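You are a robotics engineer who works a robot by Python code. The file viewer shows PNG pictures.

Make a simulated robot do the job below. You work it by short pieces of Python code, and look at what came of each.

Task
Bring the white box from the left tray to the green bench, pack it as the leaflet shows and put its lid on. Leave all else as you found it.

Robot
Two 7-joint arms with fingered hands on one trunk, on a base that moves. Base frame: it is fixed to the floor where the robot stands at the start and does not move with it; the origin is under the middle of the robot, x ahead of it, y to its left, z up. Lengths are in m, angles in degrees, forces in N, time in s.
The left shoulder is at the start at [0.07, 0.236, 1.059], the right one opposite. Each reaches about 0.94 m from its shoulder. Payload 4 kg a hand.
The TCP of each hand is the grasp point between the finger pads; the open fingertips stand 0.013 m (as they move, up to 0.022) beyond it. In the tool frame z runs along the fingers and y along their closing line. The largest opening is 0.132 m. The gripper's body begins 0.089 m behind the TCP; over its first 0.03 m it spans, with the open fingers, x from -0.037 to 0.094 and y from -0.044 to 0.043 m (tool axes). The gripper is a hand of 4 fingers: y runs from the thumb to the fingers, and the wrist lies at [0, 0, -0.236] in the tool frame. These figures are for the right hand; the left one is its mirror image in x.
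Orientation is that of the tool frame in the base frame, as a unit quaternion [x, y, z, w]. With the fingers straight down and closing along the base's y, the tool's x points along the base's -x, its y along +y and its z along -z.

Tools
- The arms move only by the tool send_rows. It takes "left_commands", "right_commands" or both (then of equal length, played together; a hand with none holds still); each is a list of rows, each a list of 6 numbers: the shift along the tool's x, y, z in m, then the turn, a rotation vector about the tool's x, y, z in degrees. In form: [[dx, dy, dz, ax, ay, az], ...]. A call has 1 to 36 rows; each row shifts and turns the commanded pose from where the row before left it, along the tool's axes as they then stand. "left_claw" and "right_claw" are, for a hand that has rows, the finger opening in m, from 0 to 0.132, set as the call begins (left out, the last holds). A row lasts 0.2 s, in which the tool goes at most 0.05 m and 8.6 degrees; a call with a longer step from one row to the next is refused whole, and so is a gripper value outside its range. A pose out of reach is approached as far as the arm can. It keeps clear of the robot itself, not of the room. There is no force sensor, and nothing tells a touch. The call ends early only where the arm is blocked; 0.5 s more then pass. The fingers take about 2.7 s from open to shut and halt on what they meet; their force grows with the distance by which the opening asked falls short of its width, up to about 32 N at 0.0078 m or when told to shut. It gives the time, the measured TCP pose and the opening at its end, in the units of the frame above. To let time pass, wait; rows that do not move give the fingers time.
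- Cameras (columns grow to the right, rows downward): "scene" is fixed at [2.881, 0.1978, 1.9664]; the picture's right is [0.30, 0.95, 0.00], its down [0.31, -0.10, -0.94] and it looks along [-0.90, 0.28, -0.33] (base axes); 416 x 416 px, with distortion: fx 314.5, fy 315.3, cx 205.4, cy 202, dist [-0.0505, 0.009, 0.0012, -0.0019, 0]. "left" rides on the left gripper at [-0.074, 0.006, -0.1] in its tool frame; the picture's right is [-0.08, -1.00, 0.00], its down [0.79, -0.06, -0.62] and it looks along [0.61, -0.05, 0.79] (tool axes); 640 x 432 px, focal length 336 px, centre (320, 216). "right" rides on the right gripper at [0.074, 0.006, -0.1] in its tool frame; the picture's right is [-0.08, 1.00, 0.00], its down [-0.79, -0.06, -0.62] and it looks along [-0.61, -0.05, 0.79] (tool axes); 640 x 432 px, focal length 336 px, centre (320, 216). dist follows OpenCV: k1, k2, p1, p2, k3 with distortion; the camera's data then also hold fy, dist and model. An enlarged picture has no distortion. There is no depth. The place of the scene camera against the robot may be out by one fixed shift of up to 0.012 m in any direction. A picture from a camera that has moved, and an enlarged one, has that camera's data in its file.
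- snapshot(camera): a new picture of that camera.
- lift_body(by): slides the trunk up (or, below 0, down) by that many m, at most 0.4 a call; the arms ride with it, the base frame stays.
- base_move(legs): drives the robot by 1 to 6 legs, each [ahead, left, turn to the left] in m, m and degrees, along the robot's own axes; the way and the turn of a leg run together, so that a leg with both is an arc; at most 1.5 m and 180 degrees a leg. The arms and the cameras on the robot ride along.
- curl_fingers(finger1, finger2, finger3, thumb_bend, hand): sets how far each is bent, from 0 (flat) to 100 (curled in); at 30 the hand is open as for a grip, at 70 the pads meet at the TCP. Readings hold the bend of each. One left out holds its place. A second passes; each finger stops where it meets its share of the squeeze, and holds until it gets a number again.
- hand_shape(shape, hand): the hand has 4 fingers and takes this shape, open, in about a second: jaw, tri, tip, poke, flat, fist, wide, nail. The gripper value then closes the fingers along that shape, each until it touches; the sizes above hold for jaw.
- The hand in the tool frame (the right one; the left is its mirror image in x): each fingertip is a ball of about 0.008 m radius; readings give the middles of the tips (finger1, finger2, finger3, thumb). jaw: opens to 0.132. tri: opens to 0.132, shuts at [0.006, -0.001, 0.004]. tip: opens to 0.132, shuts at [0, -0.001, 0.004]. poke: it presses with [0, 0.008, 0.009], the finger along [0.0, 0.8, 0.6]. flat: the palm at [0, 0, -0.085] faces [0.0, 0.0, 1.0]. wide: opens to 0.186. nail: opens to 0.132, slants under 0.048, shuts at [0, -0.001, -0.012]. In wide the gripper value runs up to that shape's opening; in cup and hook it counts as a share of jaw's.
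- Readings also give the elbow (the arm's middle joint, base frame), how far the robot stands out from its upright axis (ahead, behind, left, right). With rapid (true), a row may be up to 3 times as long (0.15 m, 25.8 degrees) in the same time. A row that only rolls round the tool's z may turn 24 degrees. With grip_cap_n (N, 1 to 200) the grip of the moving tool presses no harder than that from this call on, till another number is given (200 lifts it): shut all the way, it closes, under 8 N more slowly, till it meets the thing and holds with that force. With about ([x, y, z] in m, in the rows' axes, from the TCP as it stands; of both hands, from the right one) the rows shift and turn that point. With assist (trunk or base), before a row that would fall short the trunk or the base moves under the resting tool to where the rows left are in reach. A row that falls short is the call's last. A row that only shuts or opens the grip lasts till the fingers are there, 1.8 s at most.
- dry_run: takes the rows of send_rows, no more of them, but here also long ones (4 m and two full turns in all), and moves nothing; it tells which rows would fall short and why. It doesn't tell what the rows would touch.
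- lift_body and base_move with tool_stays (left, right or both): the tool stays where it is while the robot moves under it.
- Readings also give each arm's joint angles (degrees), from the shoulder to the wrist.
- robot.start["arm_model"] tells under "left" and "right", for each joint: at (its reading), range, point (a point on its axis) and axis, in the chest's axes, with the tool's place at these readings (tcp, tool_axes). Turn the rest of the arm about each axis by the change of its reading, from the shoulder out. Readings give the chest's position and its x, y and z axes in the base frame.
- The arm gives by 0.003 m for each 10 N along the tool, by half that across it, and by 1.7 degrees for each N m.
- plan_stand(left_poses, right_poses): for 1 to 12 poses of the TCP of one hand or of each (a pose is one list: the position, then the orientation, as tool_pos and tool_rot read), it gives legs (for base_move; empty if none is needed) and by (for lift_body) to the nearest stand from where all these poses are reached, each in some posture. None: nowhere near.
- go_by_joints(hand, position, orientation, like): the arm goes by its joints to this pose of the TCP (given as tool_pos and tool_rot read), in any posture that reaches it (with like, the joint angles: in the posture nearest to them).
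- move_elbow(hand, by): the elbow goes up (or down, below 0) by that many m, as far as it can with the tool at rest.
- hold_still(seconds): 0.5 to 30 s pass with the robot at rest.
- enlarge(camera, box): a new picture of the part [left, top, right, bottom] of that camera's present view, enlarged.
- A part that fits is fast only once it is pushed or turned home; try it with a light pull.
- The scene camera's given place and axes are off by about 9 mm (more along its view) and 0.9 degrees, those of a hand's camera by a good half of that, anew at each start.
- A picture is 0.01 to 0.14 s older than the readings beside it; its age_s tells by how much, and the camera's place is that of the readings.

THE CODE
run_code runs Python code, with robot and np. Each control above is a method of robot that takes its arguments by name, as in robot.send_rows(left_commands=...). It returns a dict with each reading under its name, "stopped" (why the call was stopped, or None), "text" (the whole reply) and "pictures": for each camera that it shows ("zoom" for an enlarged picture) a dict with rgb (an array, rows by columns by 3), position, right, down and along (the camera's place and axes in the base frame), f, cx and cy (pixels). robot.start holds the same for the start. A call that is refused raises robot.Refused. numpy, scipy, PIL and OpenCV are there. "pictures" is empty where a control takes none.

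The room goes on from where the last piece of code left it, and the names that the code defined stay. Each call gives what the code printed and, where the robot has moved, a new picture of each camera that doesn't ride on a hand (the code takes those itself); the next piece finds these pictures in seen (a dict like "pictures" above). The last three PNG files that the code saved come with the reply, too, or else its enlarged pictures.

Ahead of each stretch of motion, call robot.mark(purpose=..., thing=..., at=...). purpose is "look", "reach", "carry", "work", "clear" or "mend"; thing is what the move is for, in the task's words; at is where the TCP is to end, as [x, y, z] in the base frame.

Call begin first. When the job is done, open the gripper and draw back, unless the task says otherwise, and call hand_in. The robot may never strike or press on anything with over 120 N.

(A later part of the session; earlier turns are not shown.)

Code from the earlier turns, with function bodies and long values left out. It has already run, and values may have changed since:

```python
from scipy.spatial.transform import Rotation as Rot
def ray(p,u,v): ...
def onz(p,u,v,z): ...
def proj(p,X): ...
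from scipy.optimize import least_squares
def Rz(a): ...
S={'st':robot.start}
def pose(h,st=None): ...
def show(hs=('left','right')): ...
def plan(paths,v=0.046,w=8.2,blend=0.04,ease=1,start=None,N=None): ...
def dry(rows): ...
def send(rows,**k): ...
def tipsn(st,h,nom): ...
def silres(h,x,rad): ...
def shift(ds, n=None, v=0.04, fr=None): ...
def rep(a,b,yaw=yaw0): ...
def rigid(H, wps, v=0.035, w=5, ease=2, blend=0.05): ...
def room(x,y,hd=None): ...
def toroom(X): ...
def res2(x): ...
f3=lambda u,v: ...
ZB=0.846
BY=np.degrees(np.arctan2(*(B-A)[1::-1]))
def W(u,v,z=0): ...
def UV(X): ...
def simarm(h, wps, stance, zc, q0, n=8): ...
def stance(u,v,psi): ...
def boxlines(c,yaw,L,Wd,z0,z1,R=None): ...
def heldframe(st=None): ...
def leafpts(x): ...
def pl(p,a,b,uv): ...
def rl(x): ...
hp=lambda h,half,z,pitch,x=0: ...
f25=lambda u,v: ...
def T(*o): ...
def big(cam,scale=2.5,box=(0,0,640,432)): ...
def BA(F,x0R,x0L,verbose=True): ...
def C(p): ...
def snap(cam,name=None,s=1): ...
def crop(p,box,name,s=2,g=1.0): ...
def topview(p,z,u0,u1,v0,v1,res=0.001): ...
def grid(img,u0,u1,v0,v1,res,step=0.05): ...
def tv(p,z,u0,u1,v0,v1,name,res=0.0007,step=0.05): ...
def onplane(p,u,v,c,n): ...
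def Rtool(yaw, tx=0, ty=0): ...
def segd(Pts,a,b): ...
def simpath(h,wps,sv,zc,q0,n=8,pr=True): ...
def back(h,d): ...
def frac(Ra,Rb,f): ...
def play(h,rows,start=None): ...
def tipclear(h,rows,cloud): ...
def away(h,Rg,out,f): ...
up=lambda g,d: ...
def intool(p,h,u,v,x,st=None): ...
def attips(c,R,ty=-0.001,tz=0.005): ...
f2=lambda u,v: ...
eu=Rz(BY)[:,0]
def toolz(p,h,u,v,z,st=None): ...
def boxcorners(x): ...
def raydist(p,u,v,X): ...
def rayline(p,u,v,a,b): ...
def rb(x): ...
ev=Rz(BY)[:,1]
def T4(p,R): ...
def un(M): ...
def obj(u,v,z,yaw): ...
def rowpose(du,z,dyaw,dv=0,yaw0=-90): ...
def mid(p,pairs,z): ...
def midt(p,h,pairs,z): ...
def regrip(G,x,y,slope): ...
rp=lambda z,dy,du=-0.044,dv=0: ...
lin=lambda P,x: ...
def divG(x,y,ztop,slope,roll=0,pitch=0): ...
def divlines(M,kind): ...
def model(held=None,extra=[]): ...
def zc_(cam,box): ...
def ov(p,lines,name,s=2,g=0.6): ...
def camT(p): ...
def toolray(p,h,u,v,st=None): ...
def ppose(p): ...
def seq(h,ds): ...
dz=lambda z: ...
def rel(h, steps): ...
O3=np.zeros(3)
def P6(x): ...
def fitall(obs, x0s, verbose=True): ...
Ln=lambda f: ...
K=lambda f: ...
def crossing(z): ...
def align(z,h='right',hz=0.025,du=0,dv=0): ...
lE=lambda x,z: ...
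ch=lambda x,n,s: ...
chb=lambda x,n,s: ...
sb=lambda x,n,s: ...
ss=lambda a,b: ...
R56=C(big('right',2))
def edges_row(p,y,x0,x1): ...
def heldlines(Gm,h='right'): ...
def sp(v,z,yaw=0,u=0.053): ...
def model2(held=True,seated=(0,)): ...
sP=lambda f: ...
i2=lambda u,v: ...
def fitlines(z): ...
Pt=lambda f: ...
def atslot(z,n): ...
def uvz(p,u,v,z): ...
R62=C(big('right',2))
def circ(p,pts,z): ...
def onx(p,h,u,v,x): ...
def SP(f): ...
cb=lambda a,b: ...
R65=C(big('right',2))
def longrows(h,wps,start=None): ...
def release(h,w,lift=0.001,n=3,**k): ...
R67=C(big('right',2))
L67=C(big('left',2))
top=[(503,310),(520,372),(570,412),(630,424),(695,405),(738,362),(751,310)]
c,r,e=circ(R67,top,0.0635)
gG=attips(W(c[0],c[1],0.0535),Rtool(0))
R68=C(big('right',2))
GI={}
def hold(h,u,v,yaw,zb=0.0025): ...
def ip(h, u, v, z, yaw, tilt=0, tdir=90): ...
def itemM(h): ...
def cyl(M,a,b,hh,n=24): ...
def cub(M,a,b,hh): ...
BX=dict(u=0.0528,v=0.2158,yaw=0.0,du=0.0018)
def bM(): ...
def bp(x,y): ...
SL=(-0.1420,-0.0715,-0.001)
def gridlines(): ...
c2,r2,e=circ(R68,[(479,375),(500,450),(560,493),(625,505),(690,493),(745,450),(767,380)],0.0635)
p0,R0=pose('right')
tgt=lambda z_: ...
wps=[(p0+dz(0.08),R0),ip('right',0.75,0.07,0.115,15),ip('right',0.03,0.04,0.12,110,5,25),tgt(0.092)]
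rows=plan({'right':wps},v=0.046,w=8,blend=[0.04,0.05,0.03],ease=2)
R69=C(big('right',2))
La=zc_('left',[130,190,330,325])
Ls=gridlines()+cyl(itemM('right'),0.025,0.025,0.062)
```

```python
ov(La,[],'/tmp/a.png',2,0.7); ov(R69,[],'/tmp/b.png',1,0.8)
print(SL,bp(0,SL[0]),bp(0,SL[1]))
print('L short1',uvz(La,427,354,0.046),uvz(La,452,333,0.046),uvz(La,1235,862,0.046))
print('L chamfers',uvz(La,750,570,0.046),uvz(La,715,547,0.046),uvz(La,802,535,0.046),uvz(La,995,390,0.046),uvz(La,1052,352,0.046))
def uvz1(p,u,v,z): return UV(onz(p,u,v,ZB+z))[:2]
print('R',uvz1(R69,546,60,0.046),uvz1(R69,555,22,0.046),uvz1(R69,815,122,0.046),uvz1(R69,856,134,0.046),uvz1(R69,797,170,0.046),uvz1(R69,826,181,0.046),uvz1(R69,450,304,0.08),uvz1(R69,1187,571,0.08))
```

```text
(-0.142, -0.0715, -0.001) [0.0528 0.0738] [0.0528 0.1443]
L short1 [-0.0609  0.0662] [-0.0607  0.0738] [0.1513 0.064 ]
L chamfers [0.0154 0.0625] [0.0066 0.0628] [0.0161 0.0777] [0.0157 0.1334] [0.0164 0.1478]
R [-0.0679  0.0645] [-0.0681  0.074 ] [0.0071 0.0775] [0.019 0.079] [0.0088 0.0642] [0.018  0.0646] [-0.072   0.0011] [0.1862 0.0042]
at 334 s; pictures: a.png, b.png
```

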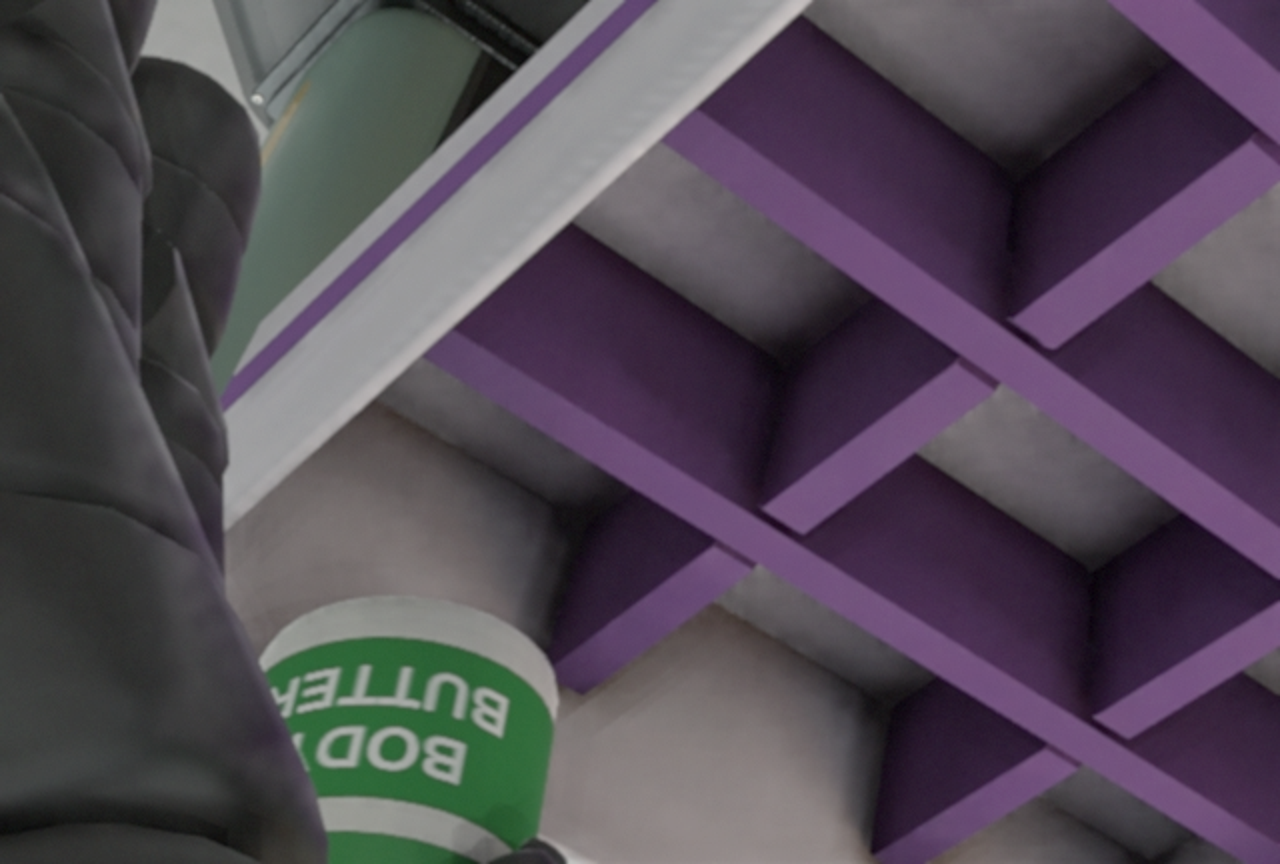

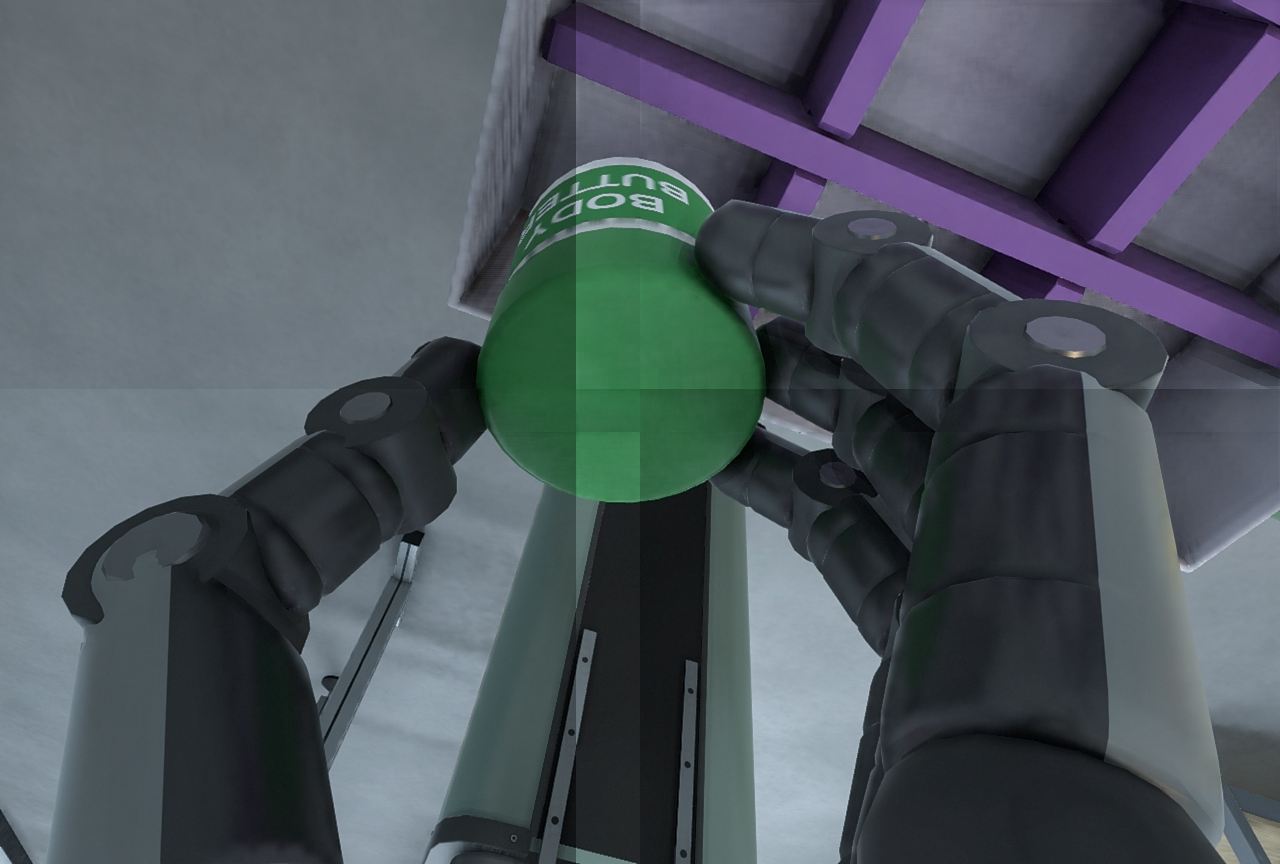

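```python
def fitjar(p,h,top,bot,r=0.0255,hh=0.062):
    Tt=T4(*pose(h))
    def Mof(x): return Tt@T4(np.array(x[:3]),Rot.from_euler('xy',x[3:5],degrees=True).as_matrix()@np.diag([1.,-1,-1]))
    def res(x):
        M=Mof(x); out=[]
        for pts,z_ in((top,hh-0.0015),(bot,0.0015)):
            c=(M@[0,0,z_,1])[:3]
            for u,v in pts:
                o,d=ray(p,u,v); n=M[:3,2]; X=o+d*((c-o)@n)/(d@n); out.append((np.linalg.norm(X-c)-r)/0.0003)
        return np.r_[out,x[3]/3,x[4]/3]
    s=least_squares(res,[0,0,0.057,0,0]); print('jar in tool',s.x.round(4),s.fun.round(1)); return Mof(s.x)
M=fitjar(R69,'right',[(478,372),(498,445),(556,490),(622,502),(688,490),(743,447),(765,378)],[(545,190),(580,164),(625,156),(670,166),(703,192)])
print(UV(M[:3,3]),UV((M@[0,0,0.062,1])[:3]))
ov(La,cyl(M,0.0255,0.0255,0.062),'/tmp/a.png',2,0.7)
```

```text
jar in tool [0.0008 0.0026 0.0546 0.9284 0.26  ] [-0.2  0.2  0.5 -0.7  0.4 -0.3  0.2 -0.3  0.3 -0.2  0.3 -0.2  0.3  0.1]
[-0.0301  0.0395  0.0926] [-0.0235  0.042   0.1542]
at 334 s; pictures: a.png
```

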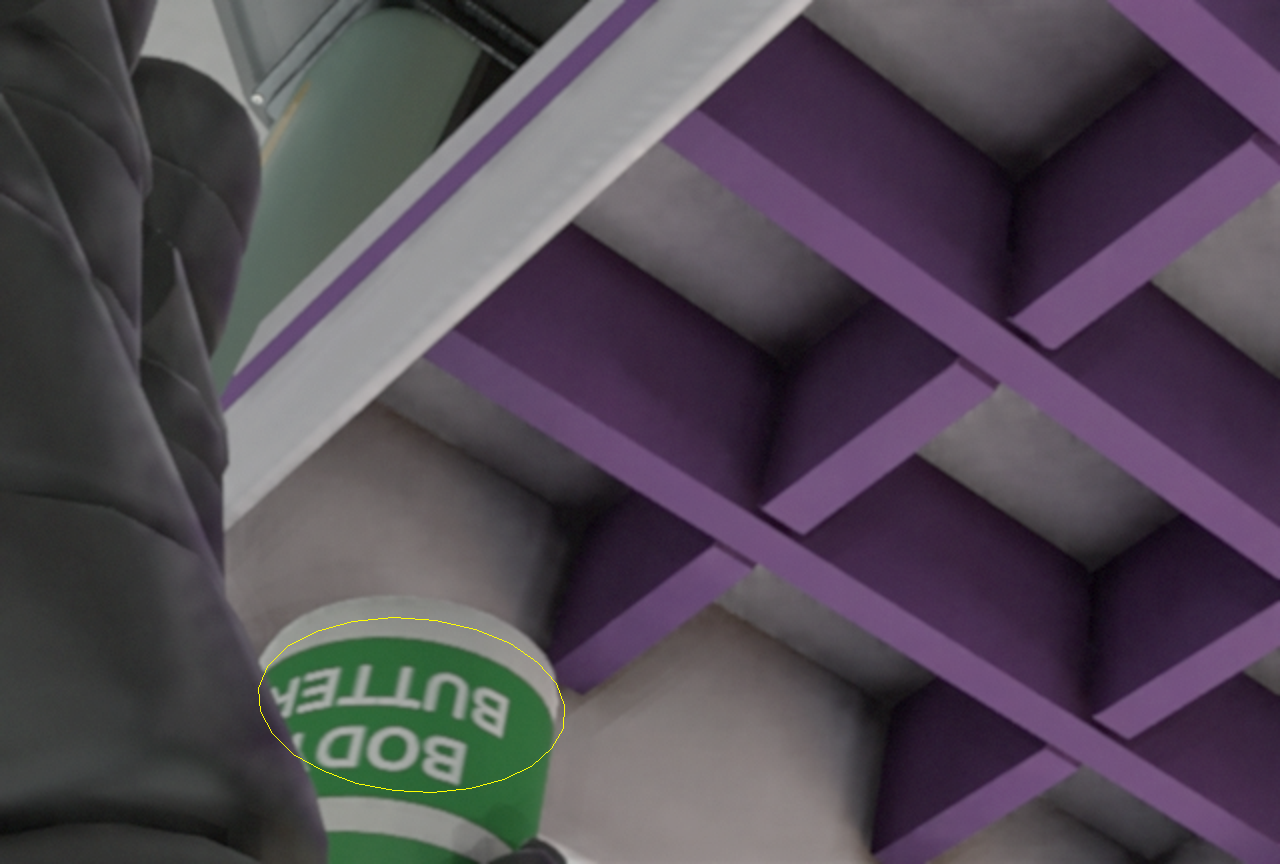

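```python
p0,R0=pose('right'); d=eu*0.006-ev*0.005
rows=plan({'right':[(p0+d+dz(-0.006),R0),(p0+d+dz(-0.078),R0)]},v=0.018,blend=0.004,ease=2)
send(rows); print(UV(p0),UV(pose('right')[0]),S['st']['right_fingertips'])
R70=C(big('right',2)); R70['cam']='right'; La=zc_('left',[130,190,330,325]); La['cam']='left'
ov(R70,[],'/tmp/a.png',1,0.8); ov(La,[],'/tmp/b.png',2,0.7)
```

```text
[-0.0271  0.0397  0.1472] [-0.0171  0.0355  0.068 ] [[0.0234, 0.0249, 0.0036], [-0.0001, 0.0328, 0.0058], [-0.023, 0.0243, 0.0041], [-0.0007, -0.0293, 0.0037]]
at 335 s; pictures: scene, a.png, b.png
```

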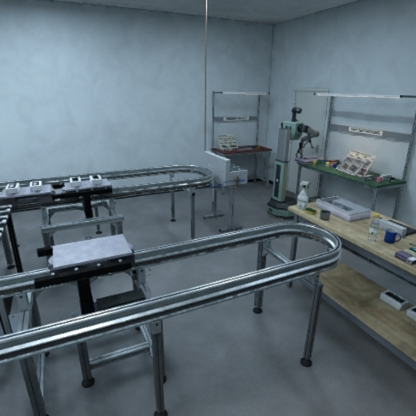

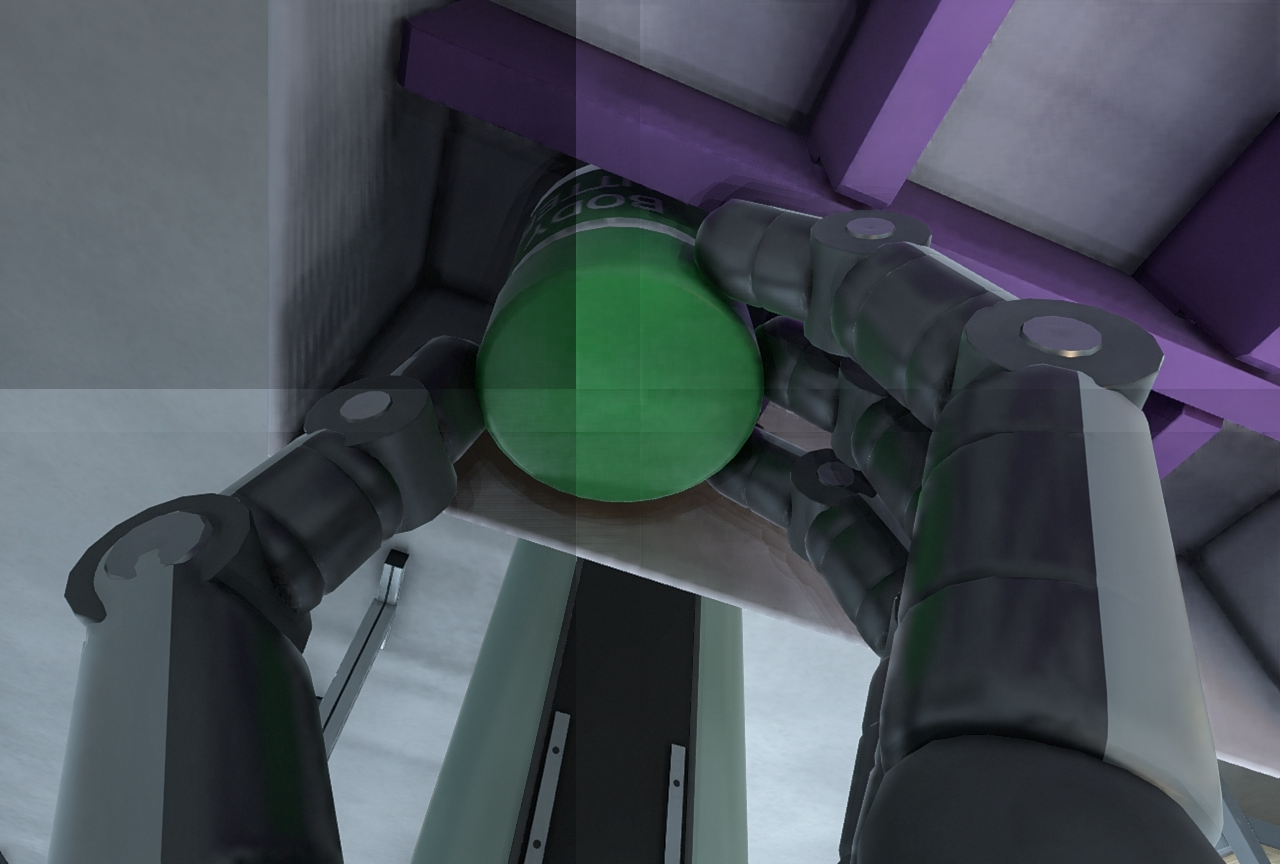

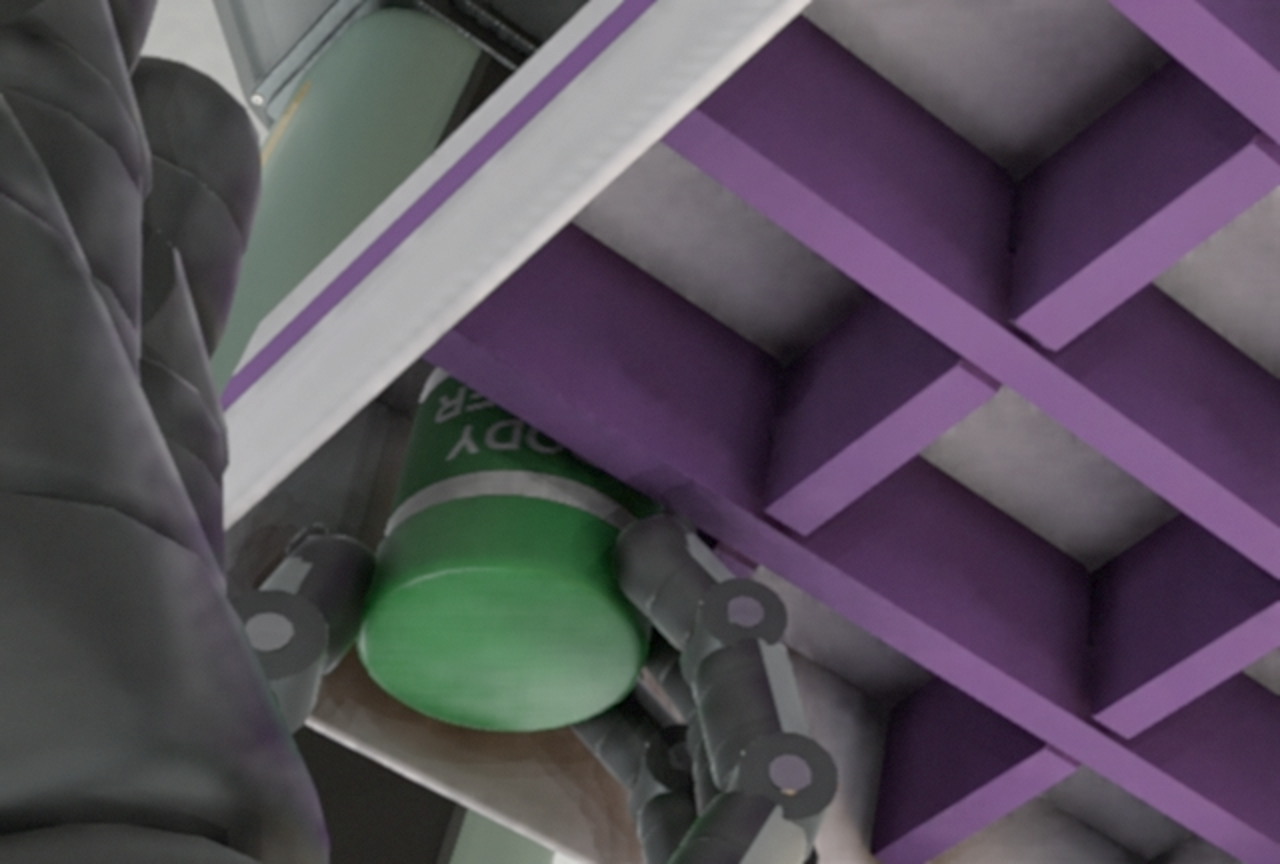

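```python
p0,R0=pose('right')
robot.mark(purpose='clear',thing='green jar',at=[float(x) for x in p0+dz(0.07)])
release('right',0.059,lift=0.0); print(S['st']['right_fingertips'])
p0,R0=pose('right')
gC=attips(W(0.461,0.232,0.058),Rtool(25))
robot.mark(purpose='reach',thing='cream bottle',at=[float(x) for x in gC[0]])
wps=[(p0+dz(0.075),R0),(W(0.40,0.20,0.145),Rtool(28)),up(gC,0.045)]
send(plan({'right':wps},v=0.044,w=8,blend=[0.035,0.03],ease=2)); show(('right',)); print(UV(pose('right')[0]))
def looks(r=True,l=True):
    global RP,LP
    if r: RP=C(big('right',2)); RP['cam']='right'; ov(RP,[],'/tmp/a.png',1,0.8)
    if l: LP=C(big('left',2)); LP['cam']='left'; ov(LP,[],'/tmp/b.png',1,0.8)
looks(); R71,L71=RP,LP
```

```text
open 0.0584
[[0.023, 0.0363, 0.005], [-0.0005, 0.0387, 0.0065], [-0.0232, 0.0365, 0.0056], [-0.0001, -0.0387, 0.0036]]
right [-1.2108, 3.5632, 0.9548] [0.958, 0.287, 0.0, 0.0] w 0.0584 q [82.7, 49.8, -112.2, 84.5, -61.7, -2.3, -79.8] elb [-1.0563, 3.3616, 1.4045]
base [-1.4899, 2.9857, 98.5] chest [-1.489, 2.9882, 1.4482] out [0.682, 0.288, 0.439, 0.562] t 341.6
[0.4587 0.2342 0.1088]
at 342 s; pictures: scene, a.png, b.png
```

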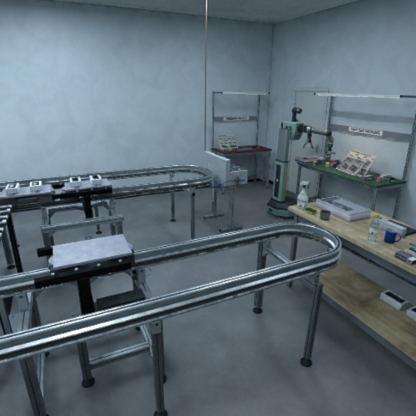

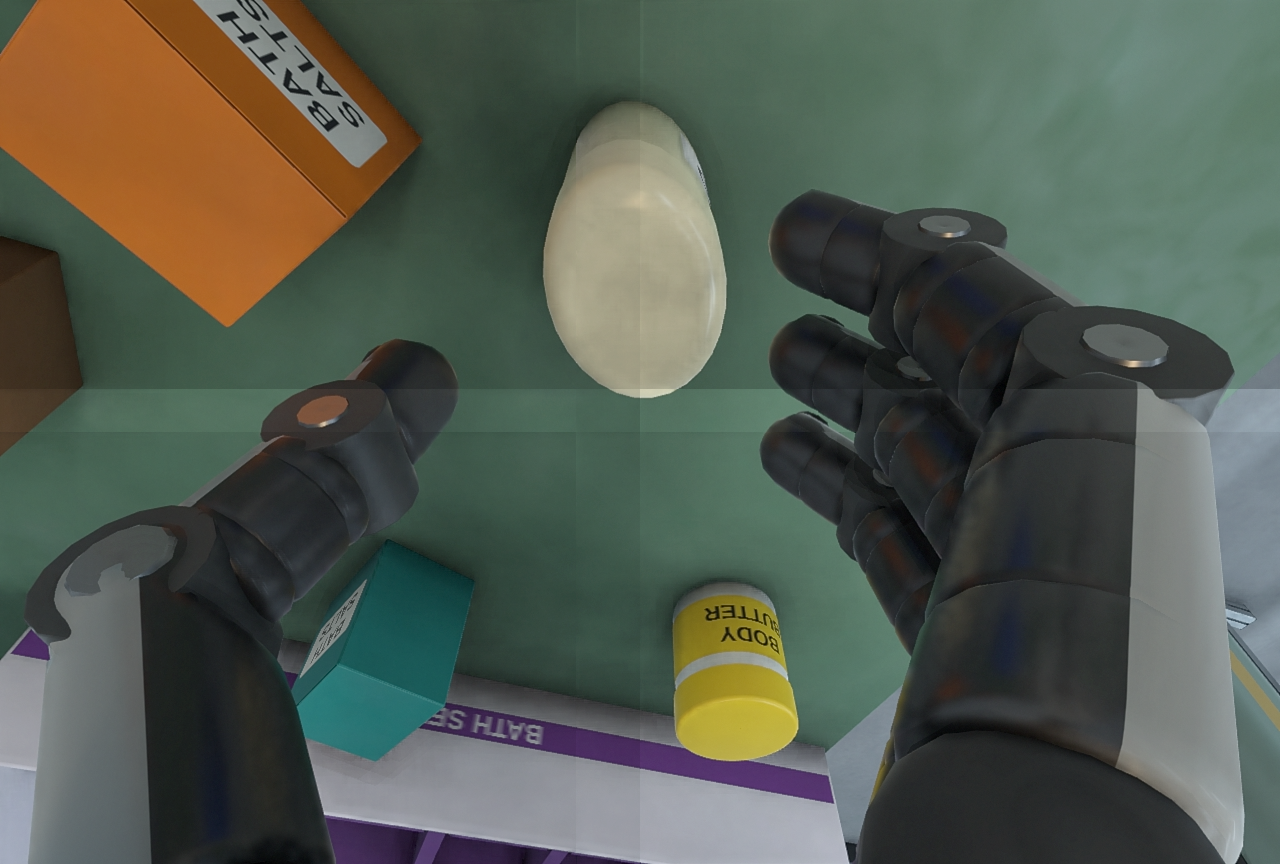

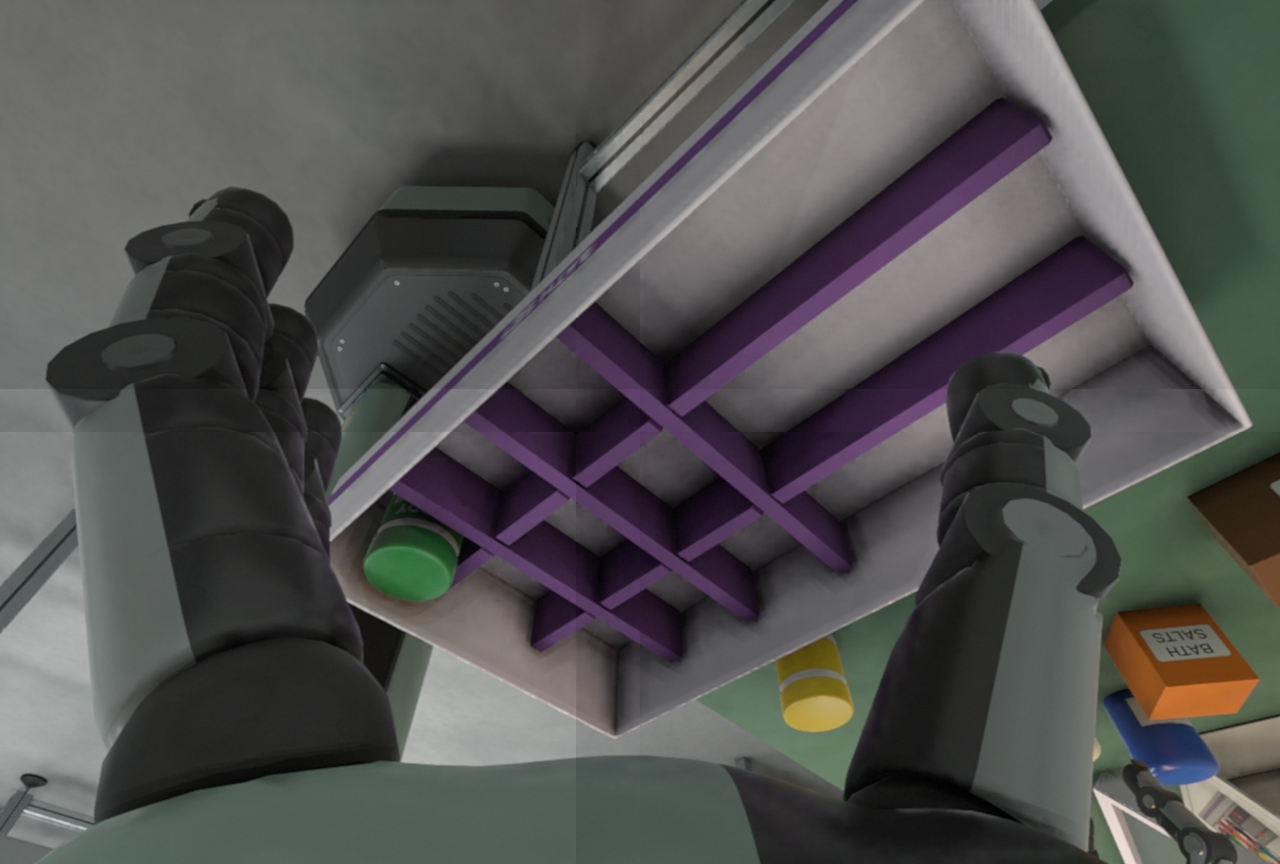

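```python
from scipy.spatial import ConvexHull
def ovalpts(a,b,hh,rt=0.006,rb=0.002,n=48):
    th=np.linspace(0,2*np.pi,n,endpoint=False); P=[]
    for ph in np.radians([0,30,60,90]):
        d=rt*(1-np.cos(ph)); P.append(np.c_[(a-d)*np.cos(th),(b-d)*np.sin(th),np.full(n,hh-rt+rt*np.sin(ph))])
        d=rb*(1-np.cos(ph)); P.append(np.c_[(a-d)*np.cos(th),(b-d)*np.sin(th),np.full(n,rb-rb*np.sin(ph))])
    return np.vstack(P)
def hulld(p,X,picks):
    uv=proj(p,X); H=ConvexHull(uv); return (np.array(picks,float)@H.equations[:,:2].T+H.equations[:,2]).max(1)
def hullline(p,X):
    uv=proj(p,X); H=ConvexHull(uv); return [X[i] for i in list(H.vertices)+[H.vertices[0]]]
def fitoval(obs,x0,pri=(0.029,0.019,0.068),sig=(0.002,0.002,0.01),rt=0.006,round_=False):
    def Xof(x):
        M=obj(x[0],x[1],0.0025,x[2]); return ovalpts(x[3],x[3] if round_ else x[4],x[5],rt)@M[:3,:3].T+M[:3,3]
    def res(x): return np.r_[np.concatenate([hulld(p,Xof(x),pk) for p,pk in obs])/1.5,(x[3:]-pri)/sig,(x[2]-x0[2])/30]
    s=least_squares(res,np.r_[x0,pri],x_scale=[1e-3,1e-3,1,1e-3,1e-3,1e-3],diff_step=None); print(s.x.round(4),s.fun.round(1)); return s.x
xc=fitoval([(R71,[(543,270),(552,335),(585,378),(645,398),(700,370),(723,320),(726,280),(580,132),(605,106),(635,100),(665,112),(690,142)])],[0.461,0.232,25])
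def vert(p,b,tp):
    B=onz(p,*b,ZB+0.0025); o,d=ray(p,*tp); s=((B-o)[:2]@d[:2])/(d[:2]@d[:2]); X=o+s*d; return UV(B).round(4),UV(X).round(4)
print('orange',vert(R71,(421,144),(346,217))); print('teal',vert(R71,(387,540),(357,670)),vert(R71,(474,580),(446,707)))
xy=fitoval([(R71,[(673,610),(690,590),(722,582),(760,588),(776,606),(673,700),(680,743),(735,761),(785,745),(798,715)])],[0.283,0.12,0],pri=(0.0255,0.0255,0.064),rt=0.003,round_=True)
```

```text
[ 0.461   0.2316 28.2837  0.0277  0.021   0.0746] [-1.6  1.2  0.3 -0.7  0.1  0.2  0.5  0.4  0.5  0.1 -0.3 -0.8 -0.6  1.   0.7  0.1]
orange (array([0.4523, 0.2967, 0.0025]), array([0.4526, 0.2971, 0.0644]))
teal (array([0.2771, 0.2817, 0.0025]), array([0.2765, 0.2738, 0.0659])) (array([0.2644, 0.2393, 0.0025]), array([0.2645, 0.2375, 0.0667]))
[ 0.284   0.1182 -3.8844  0.0264  0.0255  0.0607] [-0.7  0.3 -0.4  0.5 -0.2  0.2  0.4  0.2 -0.5  0.3  0.5  0.  -0.3 -0.1]
at 342 s; pictures: none, as the robot has not moved
```

```python
xc=fitoval([(R71,[(543,270),(552,335),(585,378),(645,398),(700,370),(723,320),(726,280),(580,132),(605,106),(635,100),(665,112),(690,142)]),(R56,[(120,358),(160,360),(230,390),(272,440),(0,548),(45,590),(115,617),(0,450)])],[0.461,0.232,25])
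M=obj(xc[0],xc[1],0.0025,xc[2]); X=ovalpts(*xc[3:])@M[:3,:3].T+M[:3,3]
ov(R71,[hullline(R71,X)],'/tmp/a.png',1,0.8); ov(R56,[hullline(R56,X)],'/tmp/b.png',1,0.8)
```

```text
[ 0.4577  0.2308 24.7082  0.0303  0.0219  0.0665] [-1.5  0.9 -0.9 -1.3  2.1  2.4  1.9  1.2  2.3  1.9  1.2  0.2 -3.5 -5.  -3.  -3.8 -6.5  2.4  4.8  0.4  0.7  1.4 -0.2 -0. ]
at 342 s; pictures: a.png, b.png
```

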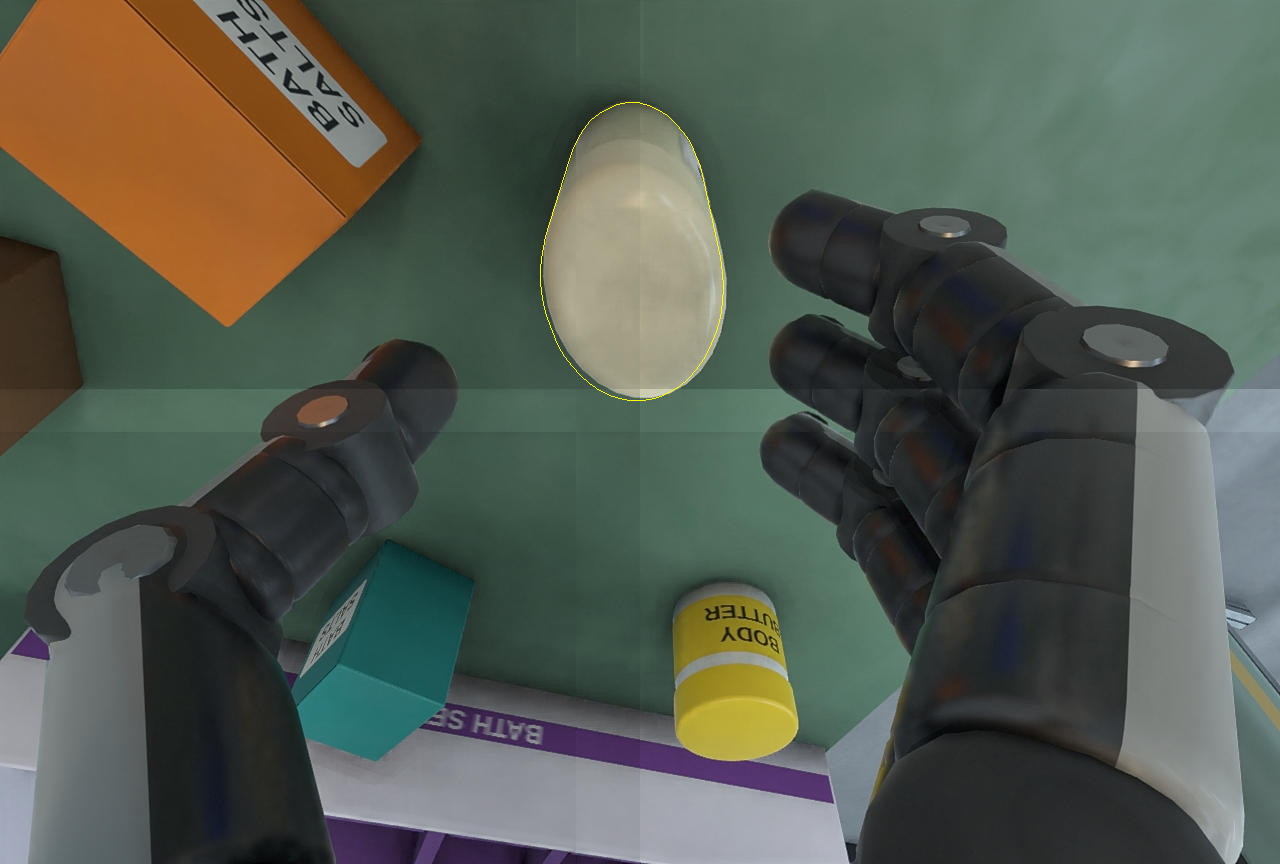

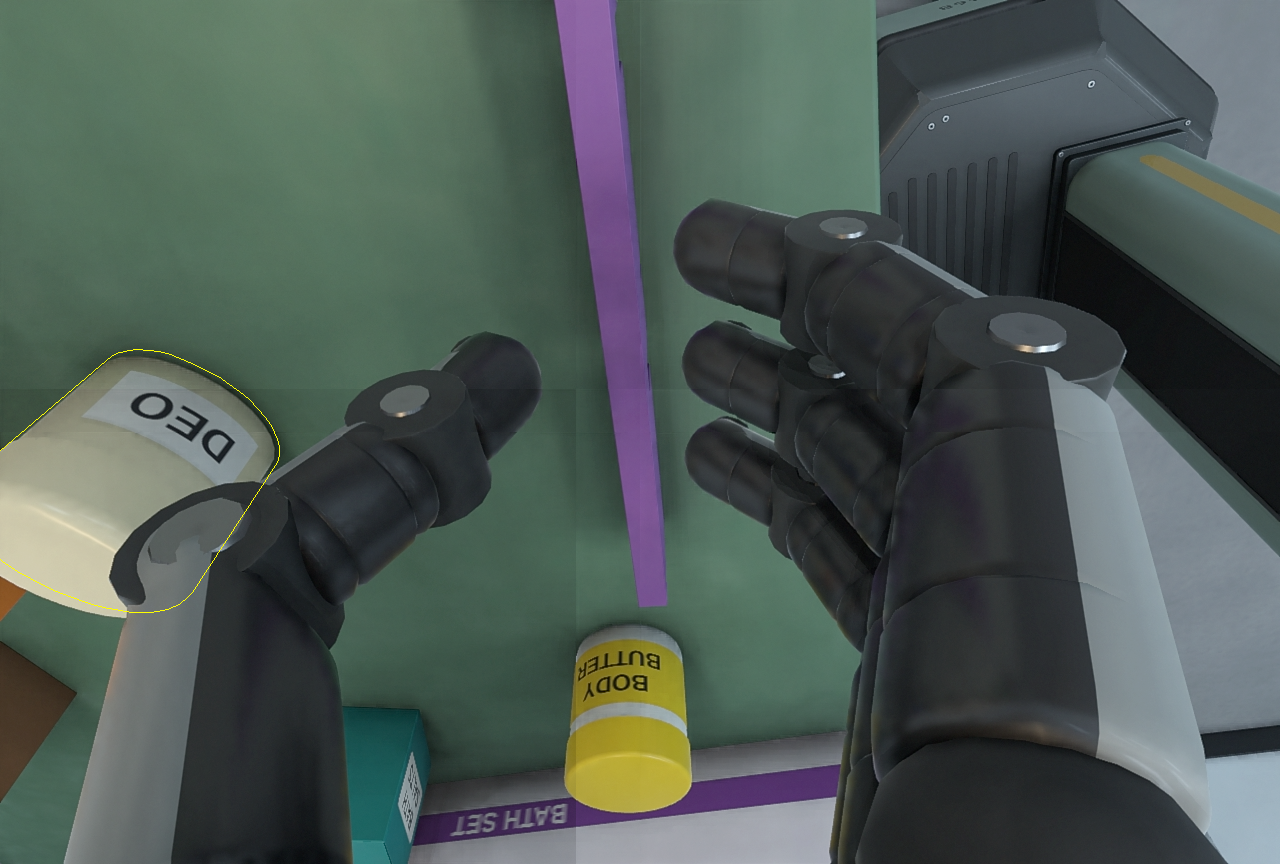

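```python
gC=attips(W(0.459,0.2312,0.0555),Rtool(26))
send(plan({'right':[gC]},v=0.02,ease=1)); print(UV(pose('right')[0]),UV(gC[0]))
send({'right_commands':[[0]*6]},right_claw=0.02,grip_cap_n=12)
print(S['st']['right_grip_width'],S['st']['right_fingertips'],UV(pose('right')[0]))
print({k:v for k,v in S['st'].items() if k not in('pictures','text')}.keys()); print(S['st']['text'][-900:])
looks(l=False); R72=RP
```

```text
[0.4598 0.2284 0.0596] [0.4594 0.2303 0.0605]
0.0309 [[0.0229, 0.0188, 0.0047], [0.0004, 0.0272, 0.0054], [-0.0233, 0.0213, 0.0055], [0.0003, -0.0271, 0.0033]] [0.46   0.2285 0.06  ]
dict_keys(['stopped', 'clock', 'left_tool_pos', 'left_tool_rot', 'left_grip_width', 'left_shape', 'left_bend', 'left_fingertips', 'left_joint angles', 'left_elbow', 'right_tool_pos', 'right_tool_rot', 'right_grip_width', 'right_shape', 'right_bend', 'right_fingertips', 'right_joint angles', 'right_elbow', "right joints allow a turn about the tool's z of", 'trunk travel left (down, up)', 'robot x, y, heading', 'stands out', 'chest position', 'chest axes'])
, 0.0734, 0.0053], [0.0229, 0.0744, 0.0046], [0.0003, -0.0747, 0.0037]]
left_joint angles: [101.3, 24.4, -124.3, 80.7, -62.4, 14.8, -82.1]
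left_elbow: [-1.8972, 3.3219, 1.4973]
right_tool_pos: [-1.2088, 3.5577, 0.906]
right_tool_rot: [0.957, 0.29, -0.001, 0.0]
right_grip_width: 0.0309
right_shape: jaw
right_bend: [63.0, 58.0, 61.0, 60.0]
right_fingertips: [[0.0229, 0.0188, 0.0047], [0.0004, 0.0272, 0.0054], [-0.0233, 0.0213, 0.0055], [0.0003, -0.0271, 0.0033]]
right_joint angles: [77.2, 47.4, -113.1, 79.3, -56.4, -2.8, -82.4]
right_elbow: [-1.0694, 3.3652, 1.3788]
right joints allow a turn about the tool's z of: [270.0, -100.0]
trunk travel left (down, up): [-0.929, 0.011]
robot x, y, heading: [-1.4899, 2.9857, 98.5]
stands out: [0.682, 0.288, 0.439, 0.551]
chest position: [-1.489, 2.9883, 1.4482]
chest axes: [[-0.1467, 0.9892, -0.0042], [-0.9892, -0.1467, 0.0007], [0.0001, 0.0043, 1.0]]
at 344 s; pictures: scene, a.png
```

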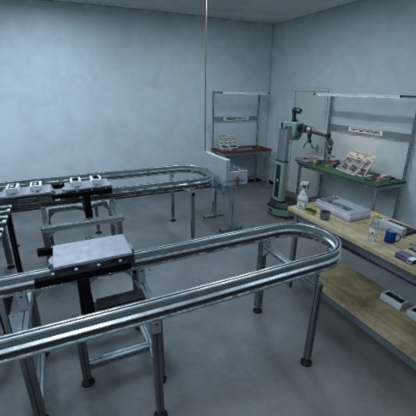

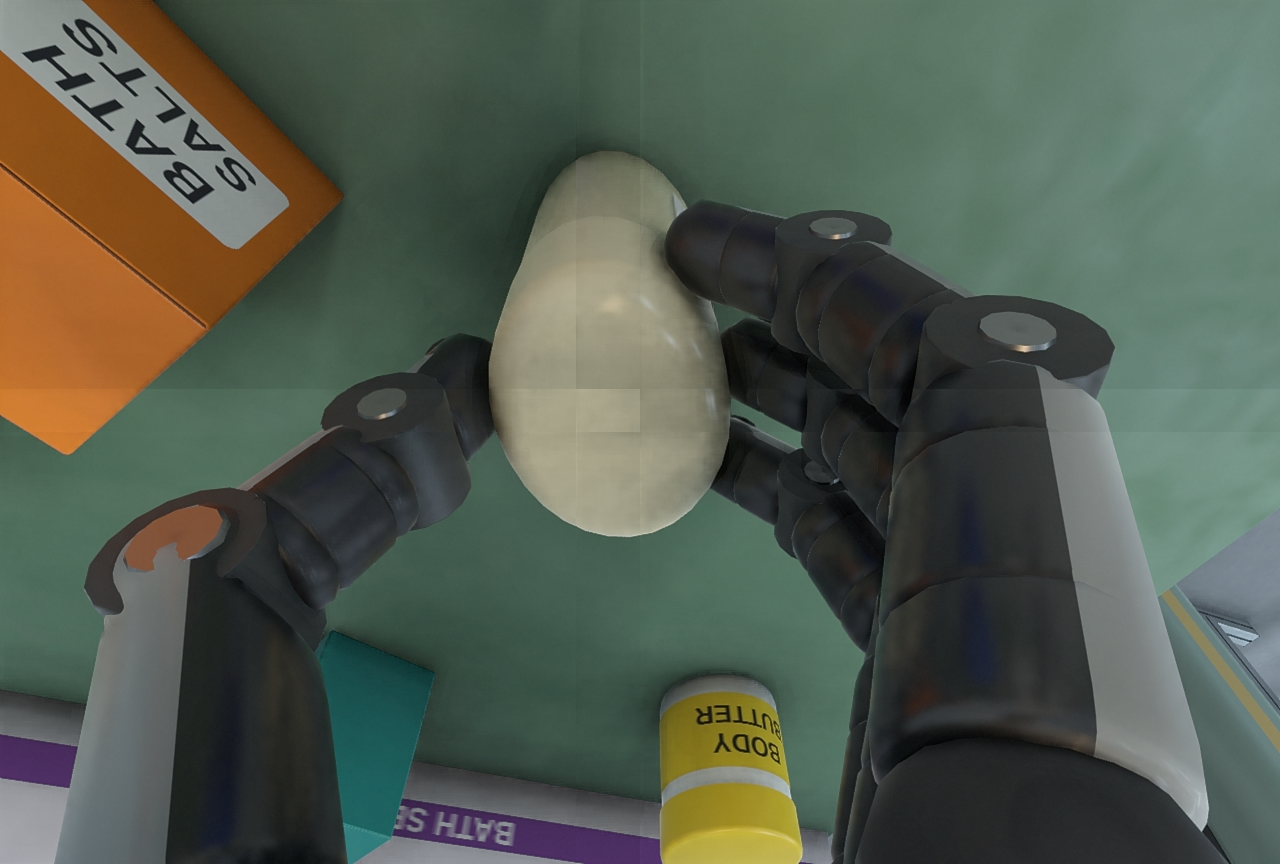

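```python
from scipy.ndimage import map_coordinates,gaussian_filter
def gridsamples():
    P=[];N=[]
    for s in(-0.0438,0.0438):
        for y in np.arange(-0.2,0.2,0.003):
            if min(abs(y-k) for k in SL)>0.009:
                for sg in(-1,1): P.append([s+BX['du']+sg*0.005,y,0.046]);N.append([sg,0,0])
    for s in SL:
        for x in np.arange(-0.118,0.118,0.003):
            for sg in(-1,1): P.append([x+BX['du'],s+sg*0.005,0.046]);N.append([0,sg,0])
    return np.array(P),np.array(N,float)
def findgrid(p,rng=0.007,verbose=True):
    im=np.asarray(p['rgb']).astype(float); im=np.stack([gaussian_filter(im[...,k],0.8) for k in range(3)],-1)
    I=im.sum(2)+20; Pu=np.clip(((im[...,0]+im[...,2])/2-im[...,1])/I/0.07,0,1); Li=np.log(I)
    P,N=gridsamples(); Hh,Ww=I.shape
    def score(x):
        M=obj(x[0],x[1],0,x[2]); out=[]
        for d in(-0.0009,0.0009):
            X=(P+N*d)@M[:3,:3].T+M[:3,3]; ok=(X-p['position'])@np.array(p['along'])>0.03; uv=proj(p,X)
            ok&=(uv[:,0]>1)&(uv[:,0]<Ww-2)&(uv[:,1]>1)&(uv[:,1]<Hh-2)
            out.append((ok,map_coordinates(Pu,uv.T[::-1],order=1,mode='nearest'),map_coordinates(Li,uv.T[::-1],order=1,mode='nearest')))
        (o1,p1,l1),(o2,p2,l2)=out
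        return ((o1&o2)*(p1>0.6)*(np.clip(p1-p2,0,0.6)+p2*np.clip((l1-l2)*2,-0.3,0.6))).sum()
    x=np.array([BX['u'],BX['v'],BX['yaw']]); 
    g=np.arange(-rng,rng+1e-9,0.001); best=max(((score(x+[a,b,0]),a,b) for a in g for b in g)); x=x+[best[1],best[2],0]
    from scipy.optimize import minimize
    piv=(obj(x[0],x[1],0,x[2])@[0,-0.07,0,1])[:3]
    s=minimize(lambda y:-score(x+y*[0.001,0.001,0.5]),np.zeros(3),method='Nelder-Mead',options=dict(initial_simplex=np.vstack([np.zeros(3),np.eye(3)*0.8]),xatol=0.05,fatol=0.1))
    x=x+s.x*[0.001,0.001,0.5]
    if verbose: print(p.get('cam'),'grid',x.round(4),'score',round(-s.fun))
    return x
def setbox(x): BX.update(u=x[0],v=x[1],yaw=x[2])
for p in (L67,L71,R69,R70,R65): findgrid(p)
p0,R0=pose('right'); c=UV(p0+R0@[-0.001,0,0]); hold('right',c[0],c[1],26)
BX.update(v=0.2140)
tg=ip('right',0.0565,0.032,0.017,0,18,90)
robot.mark(purpose='carry',thing='cream bottle',at=[float(x) for x in tg[0]])
wps=[(p0+dz(0.085),R0),ip('right',0.36,0.18,0.11,20,2,90),ip('right',0.08,0.045,0.115,2,10,90),ip('right',0.0565,0.037,0.09,0,10,90)]
rows=plan({'right':wps},v=0.044,w=8,blend=[0.04,0.05,0.02],ease=2)
send(rows); show(('right',)); print(S['st']['right_fingertips'],UV(itemM('right')[:3,3]))
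looks(); R73,L73=RP,LP
xl=findgrid(L73); xr=findgrid(R73); setbox(xr)
Ls=gridlines()+cyl(itemM('right'),0.0295,0.0205,0.066)
ov(R73,Ls,'/tmp/a.png',1,0.8); La=zc_('left',[160,215,360,350]); La['cam']='left'; setbox(xl); ov(La,gridlines()+cyl(itemM('right'),0.0295,0.0205,0.066),'/tmp/b.png',2,0.7)
```

```text
left grid [0.0525 0.212  0.1228] score 429
left grid [0.0518 0.2117 0.0812] score 422
right grid [0.055  0.2127 0.4942] score 135
right grid [0.0539 0.2114 0.4481] score 55
right grid [0.051  0.218  0.6434] score 134
item->tool [ 0.001  -0.      0.0575]
right [-1.5844, 3.3212, 0.994] [0.994, 0.069, 0.006, 0.089] w 0.0317 q [82.5, 2.8, -109.4, 99.1, -70.5, -0.5, 6.3] elb [-1.3312, 3.4252, 1.3995]
base [-1.4899, 2.9857, 98.5] chest [-1.4899, 2.9884, 1.4534] out [0.682, 0.288, 0.441, 0.303] t 347.5
[[0.0225, 0.0187, 0.0046], [0.0004, 0.0272, 0.0054], [-0.0233, 0.0213, 0.0055], [0.0003, -0.0271, 0.0033]] [0.0545 0.0356 0.0914]
left grid [0.054  0.21   0.0133] score 420
right grid [0.0516 0.2154 0.9203] score 176
at 347 s; pictures: scene, a.png, b.png
```

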